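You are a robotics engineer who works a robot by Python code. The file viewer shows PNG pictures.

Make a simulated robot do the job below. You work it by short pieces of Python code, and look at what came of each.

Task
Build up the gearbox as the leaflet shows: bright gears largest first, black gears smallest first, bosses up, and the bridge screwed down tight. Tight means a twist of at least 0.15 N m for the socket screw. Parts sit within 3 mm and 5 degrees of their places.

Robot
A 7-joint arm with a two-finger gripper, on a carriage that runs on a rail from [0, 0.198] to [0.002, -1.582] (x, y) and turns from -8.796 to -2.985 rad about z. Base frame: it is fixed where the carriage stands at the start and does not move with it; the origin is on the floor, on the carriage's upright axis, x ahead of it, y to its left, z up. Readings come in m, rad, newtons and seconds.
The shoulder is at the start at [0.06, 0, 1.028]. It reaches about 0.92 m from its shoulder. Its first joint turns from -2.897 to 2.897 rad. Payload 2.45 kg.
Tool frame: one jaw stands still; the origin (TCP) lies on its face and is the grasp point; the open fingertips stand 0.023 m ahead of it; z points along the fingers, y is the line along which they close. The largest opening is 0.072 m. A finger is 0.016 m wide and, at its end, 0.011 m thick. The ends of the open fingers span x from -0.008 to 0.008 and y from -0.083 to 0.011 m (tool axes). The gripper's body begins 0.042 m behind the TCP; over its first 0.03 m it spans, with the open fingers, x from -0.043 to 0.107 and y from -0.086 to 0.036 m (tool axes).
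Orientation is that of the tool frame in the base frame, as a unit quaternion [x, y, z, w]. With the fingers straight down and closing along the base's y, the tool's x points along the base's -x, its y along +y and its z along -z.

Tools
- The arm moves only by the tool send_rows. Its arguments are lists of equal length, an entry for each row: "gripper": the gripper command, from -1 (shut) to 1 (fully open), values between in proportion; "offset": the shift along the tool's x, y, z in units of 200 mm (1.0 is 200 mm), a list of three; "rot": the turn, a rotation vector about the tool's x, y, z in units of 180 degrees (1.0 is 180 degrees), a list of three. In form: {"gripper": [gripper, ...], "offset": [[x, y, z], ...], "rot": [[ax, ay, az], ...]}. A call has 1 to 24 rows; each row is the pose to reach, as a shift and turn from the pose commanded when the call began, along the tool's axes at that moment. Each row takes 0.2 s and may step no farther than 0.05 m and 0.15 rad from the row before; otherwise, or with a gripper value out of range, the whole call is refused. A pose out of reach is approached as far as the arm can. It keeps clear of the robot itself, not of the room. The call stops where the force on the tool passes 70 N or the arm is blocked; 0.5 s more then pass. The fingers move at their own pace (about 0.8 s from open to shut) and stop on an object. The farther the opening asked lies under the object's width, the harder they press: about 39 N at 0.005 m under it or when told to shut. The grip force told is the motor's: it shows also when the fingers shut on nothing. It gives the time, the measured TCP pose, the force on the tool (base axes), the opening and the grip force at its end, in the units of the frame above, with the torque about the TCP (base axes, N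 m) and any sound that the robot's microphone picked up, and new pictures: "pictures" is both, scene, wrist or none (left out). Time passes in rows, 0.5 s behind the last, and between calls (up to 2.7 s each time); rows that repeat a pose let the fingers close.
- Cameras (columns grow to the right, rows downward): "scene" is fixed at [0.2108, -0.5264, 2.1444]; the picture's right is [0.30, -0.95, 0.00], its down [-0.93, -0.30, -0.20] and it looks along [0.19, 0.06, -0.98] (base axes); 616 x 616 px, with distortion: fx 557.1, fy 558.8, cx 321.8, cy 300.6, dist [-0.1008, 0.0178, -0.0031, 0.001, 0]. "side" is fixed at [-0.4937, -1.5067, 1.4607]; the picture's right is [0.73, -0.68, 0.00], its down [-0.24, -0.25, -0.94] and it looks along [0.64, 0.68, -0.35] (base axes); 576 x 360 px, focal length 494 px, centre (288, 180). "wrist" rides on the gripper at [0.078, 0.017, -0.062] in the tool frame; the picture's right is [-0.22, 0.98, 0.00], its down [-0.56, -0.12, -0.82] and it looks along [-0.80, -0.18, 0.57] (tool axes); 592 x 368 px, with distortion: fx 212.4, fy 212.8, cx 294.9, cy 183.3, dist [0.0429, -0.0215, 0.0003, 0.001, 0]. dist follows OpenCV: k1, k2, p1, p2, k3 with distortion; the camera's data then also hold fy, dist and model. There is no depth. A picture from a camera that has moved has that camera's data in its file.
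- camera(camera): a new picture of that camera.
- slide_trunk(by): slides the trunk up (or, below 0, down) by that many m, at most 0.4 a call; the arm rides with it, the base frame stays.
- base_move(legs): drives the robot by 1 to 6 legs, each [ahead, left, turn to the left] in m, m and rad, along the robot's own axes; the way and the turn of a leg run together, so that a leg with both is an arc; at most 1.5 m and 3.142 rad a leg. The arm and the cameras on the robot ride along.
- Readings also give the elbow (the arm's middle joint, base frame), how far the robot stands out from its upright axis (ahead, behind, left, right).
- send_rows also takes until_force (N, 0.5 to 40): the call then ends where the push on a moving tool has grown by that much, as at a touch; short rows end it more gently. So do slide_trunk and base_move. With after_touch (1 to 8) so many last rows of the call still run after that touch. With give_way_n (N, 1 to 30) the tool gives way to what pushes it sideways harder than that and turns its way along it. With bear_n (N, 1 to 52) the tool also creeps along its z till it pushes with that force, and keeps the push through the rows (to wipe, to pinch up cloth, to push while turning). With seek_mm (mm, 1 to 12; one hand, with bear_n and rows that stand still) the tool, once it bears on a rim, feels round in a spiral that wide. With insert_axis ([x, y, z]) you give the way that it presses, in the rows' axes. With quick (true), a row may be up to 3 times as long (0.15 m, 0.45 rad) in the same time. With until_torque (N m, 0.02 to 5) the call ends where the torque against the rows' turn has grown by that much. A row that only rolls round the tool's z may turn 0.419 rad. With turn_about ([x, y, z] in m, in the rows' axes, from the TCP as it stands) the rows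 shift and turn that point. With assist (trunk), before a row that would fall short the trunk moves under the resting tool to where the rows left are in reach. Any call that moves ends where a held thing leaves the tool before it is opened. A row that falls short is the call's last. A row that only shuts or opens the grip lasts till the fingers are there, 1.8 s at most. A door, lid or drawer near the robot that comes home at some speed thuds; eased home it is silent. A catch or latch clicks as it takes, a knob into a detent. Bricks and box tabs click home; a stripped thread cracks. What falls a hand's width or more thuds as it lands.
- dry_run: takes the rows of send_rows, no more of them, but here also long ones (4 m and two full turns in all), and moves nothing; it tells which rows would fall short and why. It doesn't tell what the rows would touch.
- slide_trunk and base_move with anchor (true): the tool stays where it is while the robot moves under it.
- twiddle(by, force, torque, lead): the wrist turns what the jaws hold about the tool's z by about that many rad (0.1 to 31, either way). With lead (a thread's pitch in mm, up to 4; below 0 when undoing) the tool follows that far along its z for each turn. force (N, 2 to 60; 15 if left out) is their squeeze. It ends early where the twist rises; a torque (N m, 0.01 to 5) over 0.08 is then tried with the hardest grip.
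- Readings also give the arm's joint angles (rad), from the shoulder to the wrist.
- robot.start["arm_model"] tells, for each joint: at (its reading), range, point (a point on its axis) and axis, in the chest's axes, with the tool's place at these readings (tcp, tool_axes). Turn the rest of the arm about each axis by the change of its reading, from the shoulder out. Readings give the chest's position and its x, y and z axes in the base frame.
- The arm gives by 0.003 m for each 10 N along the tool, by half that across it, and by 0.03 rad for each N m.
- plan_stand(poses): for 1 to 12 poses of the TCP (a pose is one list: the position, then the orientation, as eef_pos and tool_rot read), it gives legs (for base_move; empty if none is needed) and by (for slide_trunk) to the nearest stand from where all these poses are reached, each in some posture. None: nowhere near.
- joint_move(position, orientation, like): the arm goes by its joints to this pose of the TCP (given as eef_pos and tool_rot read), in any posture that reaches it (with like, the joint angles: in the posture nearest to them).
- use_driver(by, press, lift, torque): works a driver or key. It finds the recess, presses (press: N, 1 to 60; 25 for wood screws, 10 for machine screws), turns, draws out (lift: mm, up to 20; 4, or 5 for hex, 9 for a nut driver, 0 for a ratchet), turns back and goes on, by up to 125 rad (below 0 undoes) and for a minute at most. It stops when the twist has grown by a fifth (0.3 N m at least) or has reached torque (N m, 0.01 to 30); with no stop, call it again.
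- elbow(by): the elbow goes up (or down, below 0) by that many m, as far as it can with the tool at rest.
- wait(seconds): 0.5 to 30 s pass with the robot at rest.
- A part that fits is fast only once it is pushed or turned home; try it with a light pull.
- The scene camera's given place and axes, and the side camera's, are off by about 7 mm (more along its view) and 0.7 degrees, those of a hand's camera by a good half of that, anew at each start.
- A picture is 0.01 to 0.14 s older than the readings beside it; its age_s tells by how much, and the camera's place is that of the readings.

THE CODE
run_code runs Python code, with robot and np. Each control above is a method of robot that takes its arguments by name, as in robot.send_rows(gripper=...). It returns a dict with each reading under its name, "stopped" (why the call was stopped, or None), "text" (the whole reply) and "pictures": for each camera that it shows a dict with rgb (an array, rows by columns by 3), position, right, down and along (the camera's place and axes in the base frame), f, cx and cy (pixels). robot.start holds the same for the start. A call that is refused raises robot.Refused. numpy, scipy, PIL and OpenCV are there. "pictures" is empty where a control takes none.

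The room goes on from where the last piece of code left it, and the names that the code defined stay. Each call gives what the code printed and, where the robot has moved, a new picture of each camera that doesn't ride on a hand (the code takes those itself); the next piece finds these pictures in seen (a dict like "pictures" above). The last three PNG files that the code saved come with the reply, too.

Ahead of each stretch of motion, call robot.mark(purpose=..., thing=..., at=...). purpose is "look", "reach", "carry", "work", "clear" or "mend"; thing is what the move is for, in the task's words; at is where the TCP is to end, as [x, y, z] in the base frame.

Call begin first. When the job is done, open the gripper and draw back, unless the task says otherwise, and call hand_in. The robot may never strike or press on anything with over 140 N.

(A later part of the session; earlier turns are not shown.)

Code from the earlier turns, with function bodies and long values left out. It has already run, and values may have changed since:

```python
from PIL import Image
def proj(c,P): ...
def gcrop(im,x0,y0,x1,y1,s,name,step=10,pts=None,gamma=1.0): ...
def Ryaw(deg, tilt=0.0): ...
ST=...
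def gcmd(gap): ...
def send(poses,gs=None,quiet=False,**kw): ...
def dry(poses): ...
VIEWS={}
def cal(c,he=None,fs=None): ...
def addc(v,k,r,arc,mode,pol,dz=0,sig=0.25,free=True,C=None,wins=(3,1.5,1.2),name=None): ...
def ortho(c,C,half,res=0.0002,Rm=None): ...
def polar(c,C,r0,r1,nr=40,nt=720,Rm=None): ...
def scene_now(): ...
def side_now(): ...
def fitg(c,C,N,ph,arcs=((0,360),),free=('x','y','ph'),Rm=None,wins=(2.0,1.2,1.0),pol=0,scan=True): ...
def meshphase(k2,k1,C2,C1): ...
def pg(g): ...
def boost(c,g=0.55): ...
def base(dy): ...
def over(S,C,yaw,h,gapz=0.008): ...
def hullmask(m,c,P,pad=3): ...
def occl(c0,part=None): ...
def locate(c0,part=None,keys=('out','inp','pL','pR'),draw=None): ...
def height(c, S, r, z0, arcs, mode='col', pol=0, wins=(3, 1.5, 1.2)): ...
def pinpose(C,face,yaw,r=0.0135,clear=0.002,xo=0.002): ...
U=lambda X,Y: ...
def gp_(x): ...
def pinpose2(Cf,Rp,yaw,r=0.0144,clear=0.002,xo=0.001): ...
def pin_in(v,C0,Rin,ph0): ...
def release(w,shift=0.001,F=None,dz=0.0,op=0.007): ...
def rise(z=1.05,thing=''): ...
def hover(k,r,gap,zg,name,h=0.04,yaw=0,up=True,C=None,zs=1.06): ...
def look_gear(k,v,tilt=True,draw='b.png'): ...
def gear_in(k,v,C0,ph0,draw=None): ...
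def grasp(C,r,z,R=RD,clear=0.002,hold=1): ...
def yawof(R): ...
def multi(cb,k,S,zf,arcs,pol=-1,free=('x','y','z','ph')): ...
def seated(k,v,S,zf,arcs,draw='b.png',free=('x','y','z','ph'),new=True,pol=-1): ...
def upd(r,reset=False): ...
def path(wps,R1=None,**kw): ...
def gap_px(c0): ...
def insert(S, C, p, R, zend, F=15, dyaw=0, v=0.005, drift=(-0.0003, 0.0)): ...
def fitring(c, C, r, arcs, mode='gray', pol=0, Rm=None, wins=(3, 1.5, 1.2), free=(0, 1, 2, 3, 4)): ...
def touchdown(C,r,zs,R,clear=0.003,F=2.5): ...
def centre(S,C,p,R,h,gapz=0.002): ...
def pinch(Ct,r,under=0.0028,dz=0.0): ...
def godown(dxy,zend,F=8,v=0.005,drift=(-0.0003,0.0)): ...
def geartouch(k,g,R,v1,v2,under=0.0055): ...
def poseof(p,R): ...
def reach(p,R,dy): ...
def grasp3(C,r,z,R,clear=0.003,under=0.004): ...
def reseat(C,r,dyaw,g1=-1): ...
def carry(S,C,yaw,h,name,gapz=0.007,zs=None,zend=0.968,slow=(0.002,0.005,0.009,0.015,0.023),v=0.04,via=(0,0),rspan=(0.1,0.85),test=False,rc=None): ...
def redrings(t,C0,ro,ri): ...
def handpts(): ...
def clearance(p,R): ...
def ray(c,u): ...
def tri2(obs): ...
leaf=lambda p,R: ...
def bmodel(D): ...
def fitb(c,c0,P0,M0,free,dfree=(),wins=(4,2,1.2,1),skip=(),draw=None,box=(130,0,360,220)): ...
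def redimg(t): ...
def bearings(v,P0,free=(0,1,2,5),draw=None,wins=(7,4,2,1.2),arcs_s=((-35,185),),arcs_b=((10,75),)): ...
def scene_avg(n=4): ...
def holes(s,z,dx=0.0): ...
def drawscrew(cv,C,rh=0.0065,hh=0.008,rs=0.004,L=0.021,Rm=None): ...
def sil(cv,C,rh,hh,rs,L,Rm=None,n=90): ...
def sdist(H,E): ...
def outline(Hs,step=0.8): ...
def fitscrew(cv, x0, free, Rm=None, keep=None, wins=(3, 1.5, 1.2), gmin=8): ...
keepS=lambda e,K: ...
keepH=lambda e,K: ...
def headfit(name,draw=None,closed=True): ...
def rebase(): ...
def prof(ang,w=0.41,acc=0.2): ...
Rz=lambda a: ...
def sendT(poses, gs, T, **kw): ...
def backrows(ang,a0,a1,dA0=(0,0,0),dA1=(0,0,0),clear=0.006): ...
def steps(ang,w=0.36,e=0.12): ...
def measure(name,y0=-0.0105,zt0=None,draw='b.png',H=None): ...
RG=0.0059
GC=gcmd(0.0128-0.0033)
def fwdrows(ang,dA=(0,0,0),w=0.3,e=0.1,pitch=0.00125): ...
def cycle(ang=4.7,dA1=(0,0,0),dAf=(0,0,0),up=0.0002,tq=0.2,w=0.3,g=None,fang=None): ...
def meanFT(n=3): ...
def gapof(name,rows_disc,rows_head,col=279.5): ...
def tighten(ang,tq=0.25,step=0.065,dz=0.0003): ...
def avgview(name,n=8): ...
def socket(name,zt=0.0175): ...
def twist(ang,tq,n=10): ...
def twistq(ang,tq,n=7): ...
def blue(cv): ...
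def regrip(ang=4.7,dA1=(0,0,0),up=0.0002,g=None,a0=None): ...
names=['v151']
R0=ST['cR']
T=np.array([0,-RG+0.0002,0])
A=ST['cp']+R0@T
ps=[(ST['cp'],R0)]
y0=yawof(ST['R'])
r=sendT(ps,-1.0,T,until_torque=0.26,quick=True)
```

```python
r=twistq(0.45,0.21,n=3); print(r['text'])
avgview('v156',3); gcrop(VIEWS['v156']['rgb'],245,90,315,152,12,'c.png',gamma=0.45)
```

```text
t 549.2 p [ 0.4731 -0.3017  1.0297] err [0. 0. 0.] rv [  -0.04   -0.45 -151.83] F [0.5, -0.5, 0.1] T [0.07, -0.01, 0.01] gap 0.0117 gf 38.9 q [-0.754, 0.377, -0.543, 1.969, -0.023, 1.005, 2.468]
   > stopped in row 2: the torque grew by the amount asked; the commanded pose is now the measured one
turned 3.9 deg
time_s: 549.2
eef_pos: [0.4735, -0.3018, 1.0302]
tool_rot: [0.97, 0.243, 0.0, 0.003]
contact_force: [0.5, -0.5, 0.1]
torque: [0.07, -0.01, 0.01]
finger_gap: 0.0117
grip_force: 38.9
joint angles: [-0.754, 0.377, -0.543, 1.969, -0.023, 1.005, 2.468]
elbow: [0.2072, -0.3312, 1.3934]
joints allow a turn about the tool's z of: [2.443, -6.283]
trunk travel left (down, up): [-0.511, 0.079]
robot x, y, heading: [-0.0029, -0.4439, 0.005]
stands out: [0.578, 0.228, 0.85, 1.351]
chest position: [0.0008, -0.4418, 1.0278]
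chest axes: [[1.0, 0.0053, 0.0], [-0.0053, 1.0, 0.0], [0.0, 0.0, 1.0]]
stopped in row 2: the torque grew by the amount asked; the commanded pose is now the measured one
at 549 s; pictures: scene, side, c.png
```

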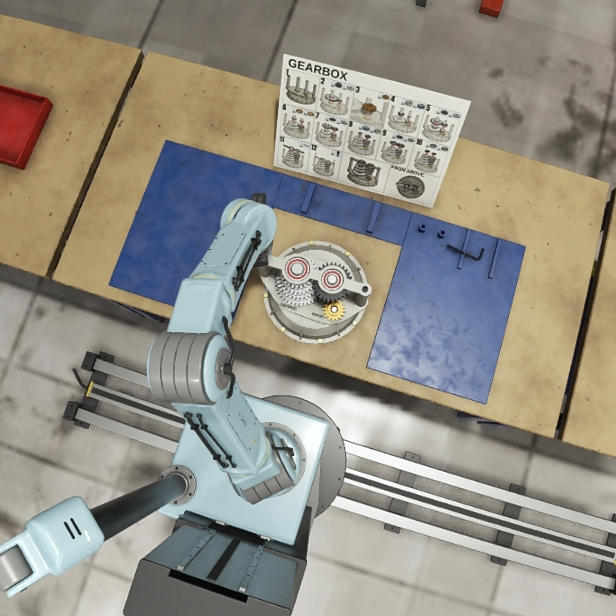

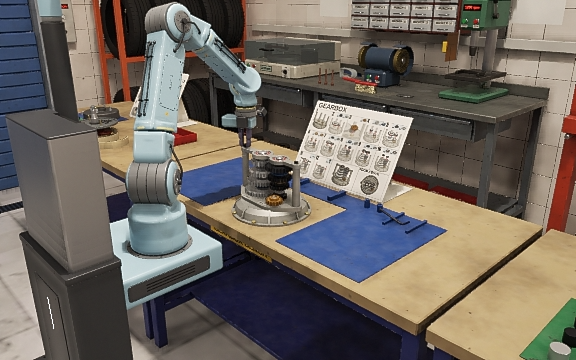

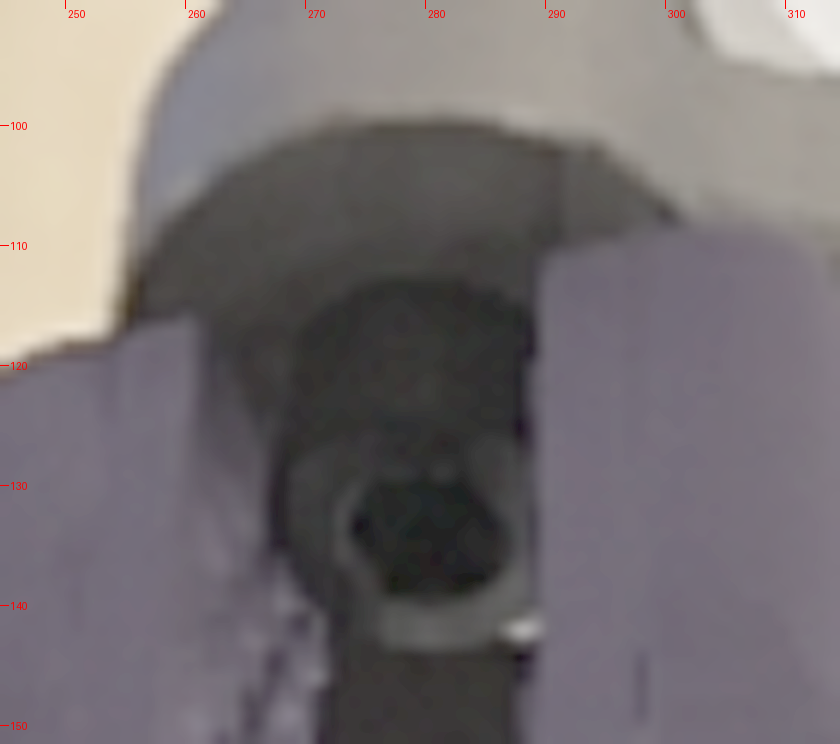

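```python
rebase(); p=ST['p']; yv=ST['R'][:,1]; end=np.array([0.42,-0.17,1.13])
robot.mark(purpose='clear',thing='gearbox',at=[float(v) for v in end])
pre=[(ST['cp'],ST['cR']),(ST['cp']+yv*0.003+[0,0,0.002],ST['cR'])]
cp0=ST['cp'].copy(); ST['cp']=pre[-1][0]
ps=path([[*(p+yv*0.004)[:2],1.095],end],Ryaw(-100),rc=0.04,rspan=(0.12,1.0),vend=0.012,w=0.14,acc=0.012)
ST['cp']=cp0
d=dry(pre+ps); assert 'every row' in d['text']
r=send(pre+ps,[gcmd(0.026)]*5+[1.0]*(len(pre+ps)-5)); assert not r['stopped']
avgview('v157',4); c=cal(VIEWS['v157'])
Image.fromarray(c['rgb']).resize((1480,920),Image.BICUBIC).save('a.png')
s=scene_avg(4); u=proj(s,[0.4715,-0.416,0.95])[0]; gcrop(s['rgb'],u[0]-75,u[1]-62,u[0]+75,u[1]+62,8,'b.png',pts=proj(s,[[0.4712,-0.2977,1.010],[0.4714,-0.5349,1.010]]))
sd=side_now(); sd['rgb']=np.mean([side_now()['rgb'] for _ in range(4)],0).astype(np.uint8); u=proj(sd,[0.4715,-0.416,0.93])[0]; gcrop(sd['rgb'],u[0]-55,u[1]-48,u[0]+55,u[1]+52,9,'c.png')
```

```text
13 rows; every row is in reach
t 552.4 p [ 0.4215 -0.1688  1.1288] err [ 1.5  1.2 -1.2] rv [  0.06  -0.09 -99.98] F [-0.9, 0.4, -0.3] T [0.01, 0.01, -0.05] gap 0.072 gf 0.1 q [-0.895, 0.271, -0.314, 1.74, -0.293, 1.349, 1.925]
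at 552 s; pictures: scene, side, a.png, b.png, c.png
```

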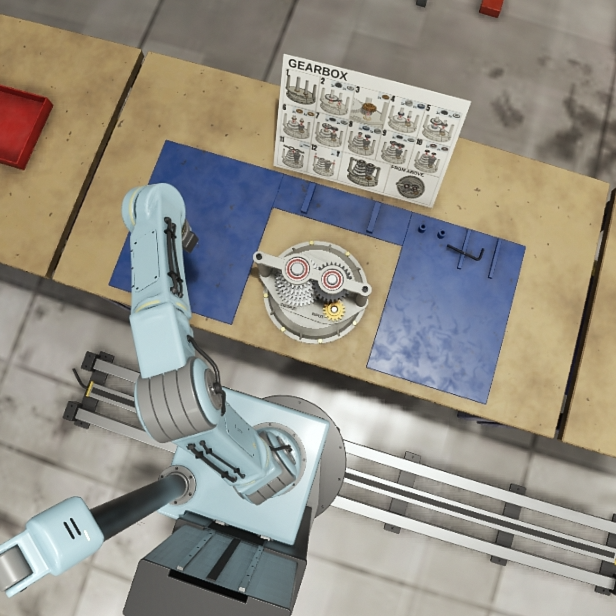

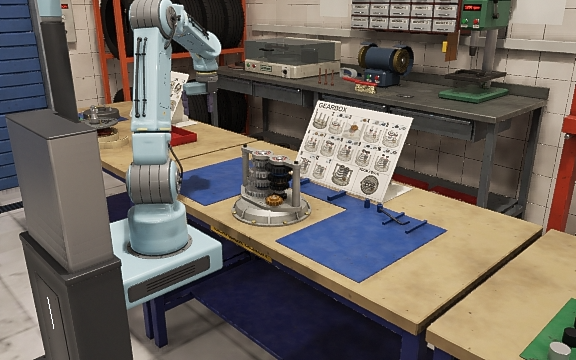

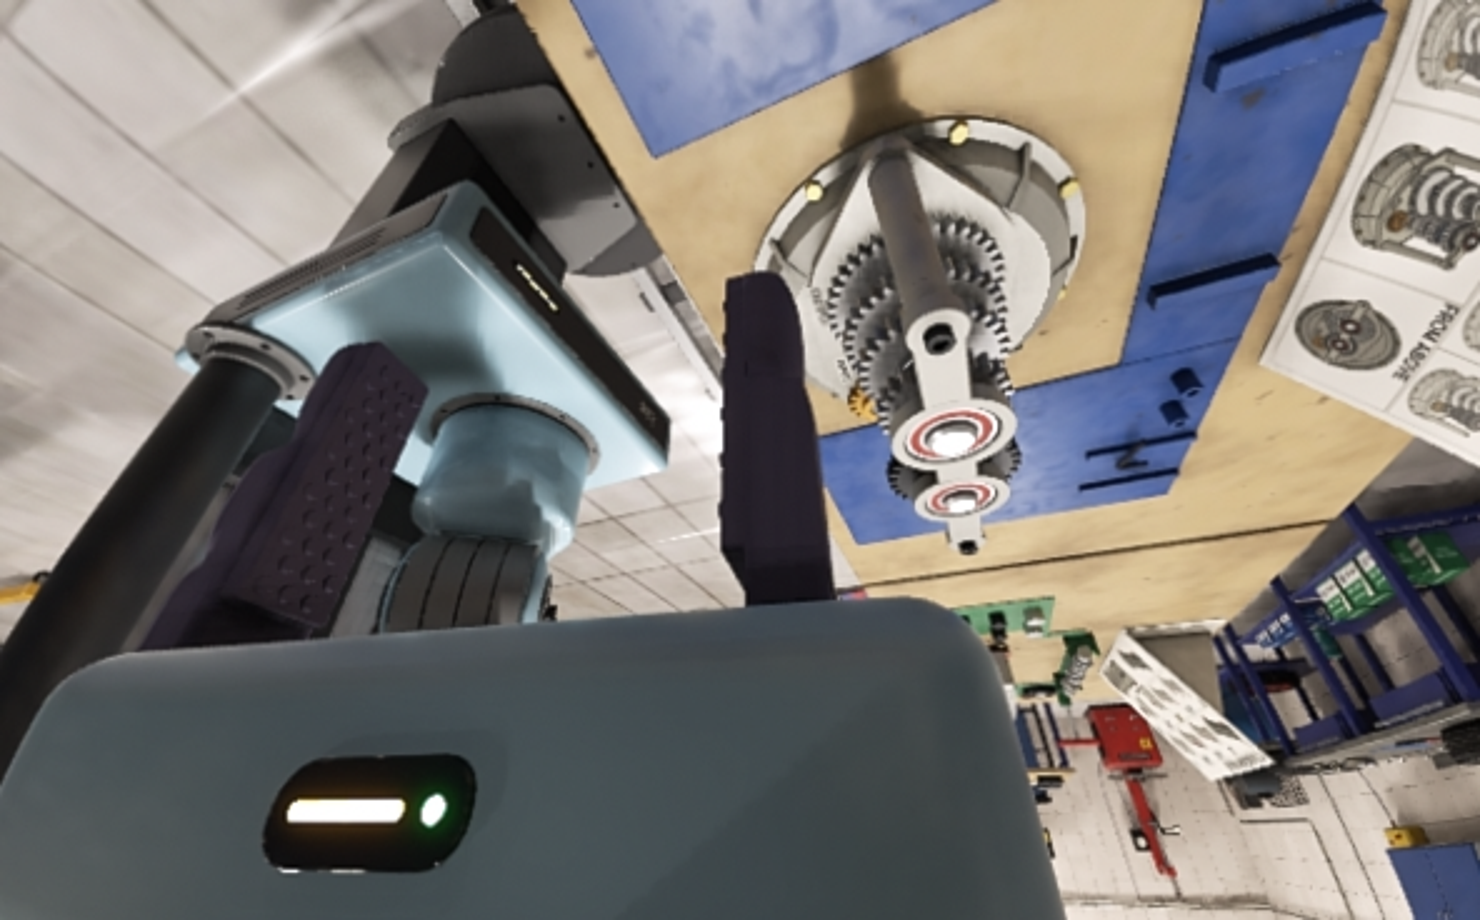

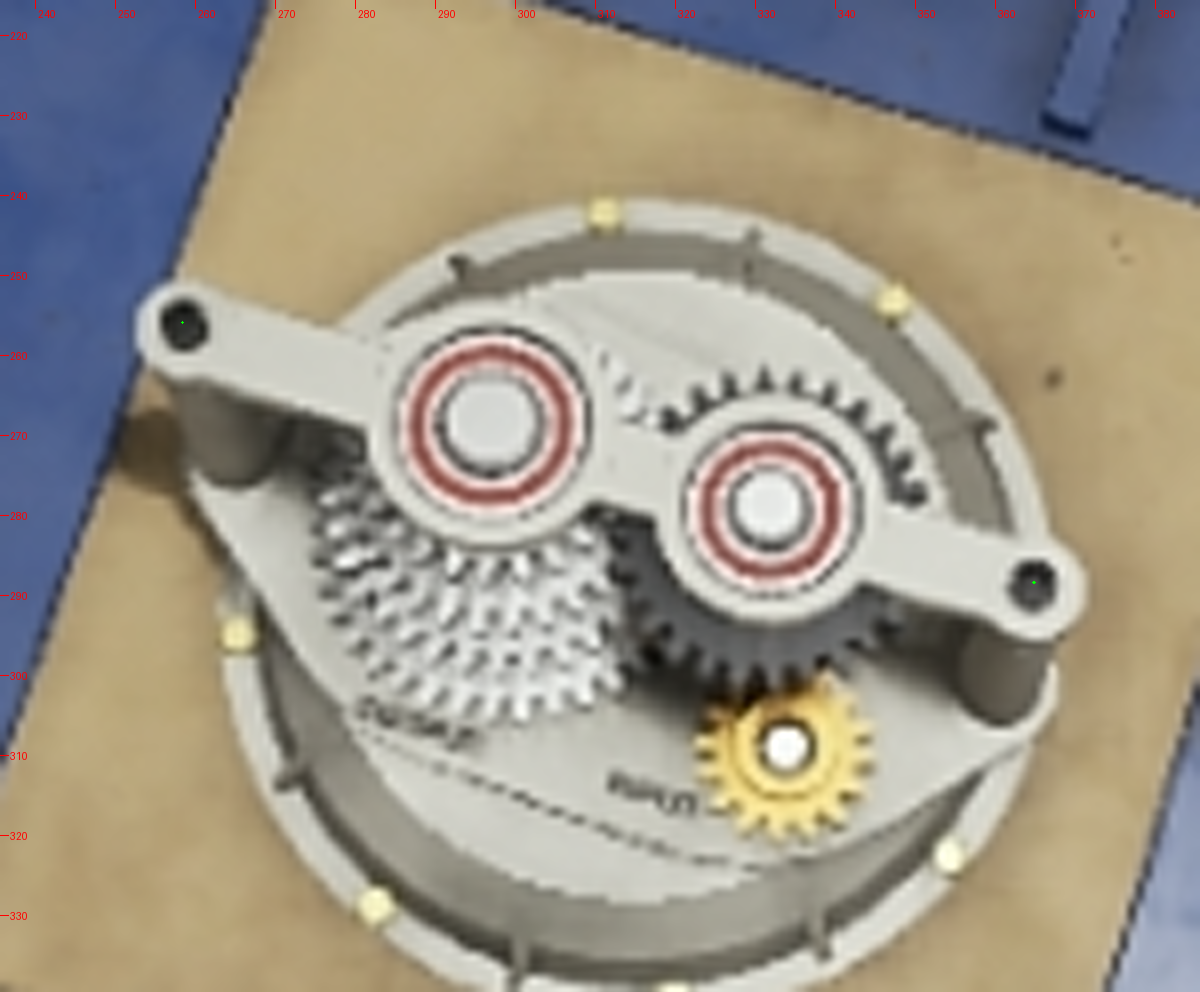

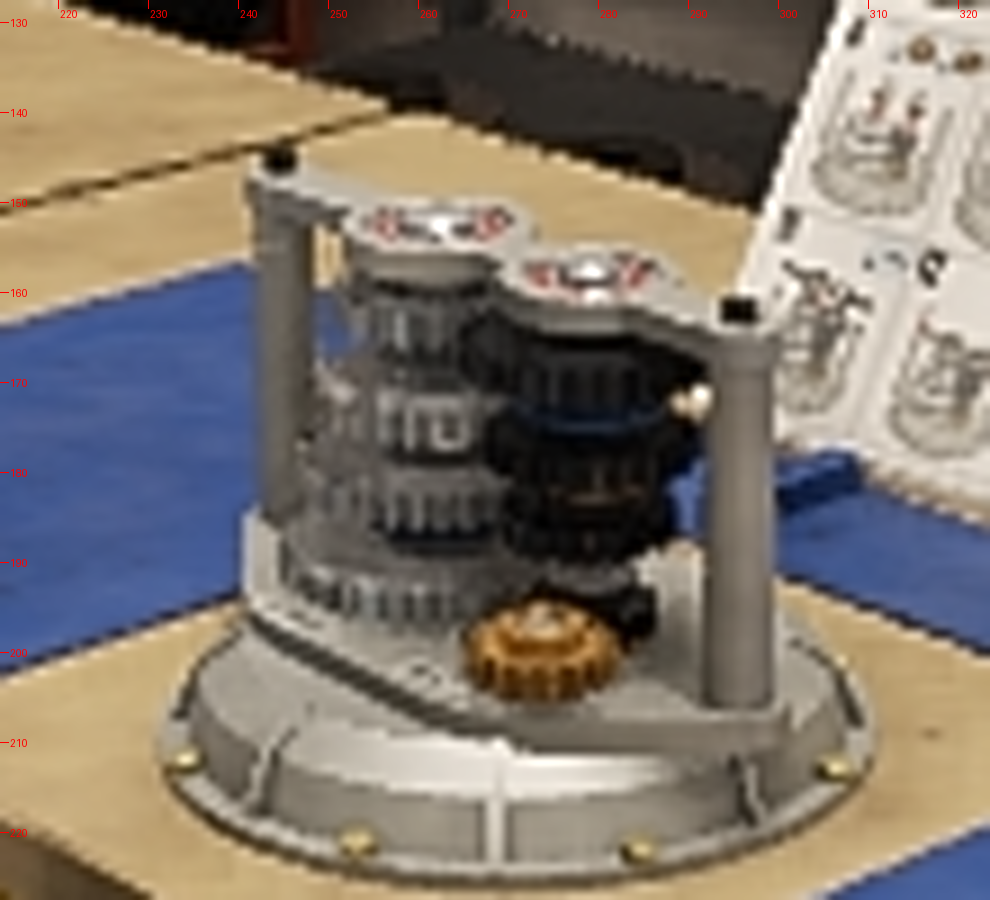

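```python
a=robot.start['pictures']['scene']['rgb']; b=s['rgb']
A_=np.array(gcrop(a,90,40,560,420,2.0,None,step=100)); B_=np.array(gcrop(b,90,40,560,420,2.0,None,step=100))
Image.fromarray(np.hstack([A_,B_])).save('a.png')
```

```text
at 552 s; pictures: a.png
```

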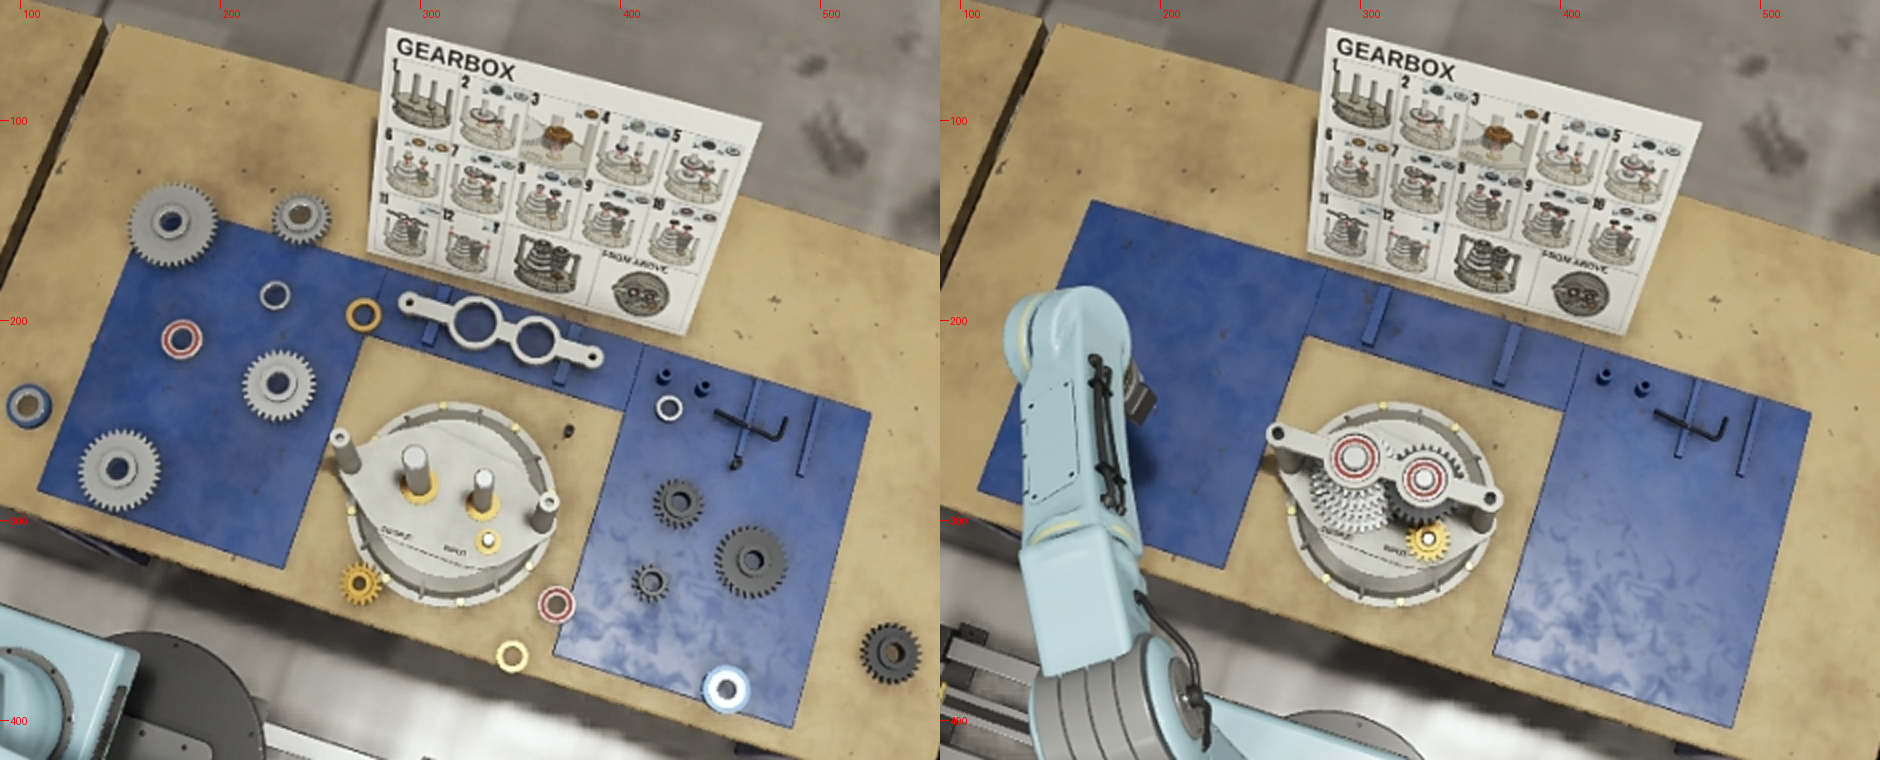

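Request:
hand_in()

```text
Handed in.
```

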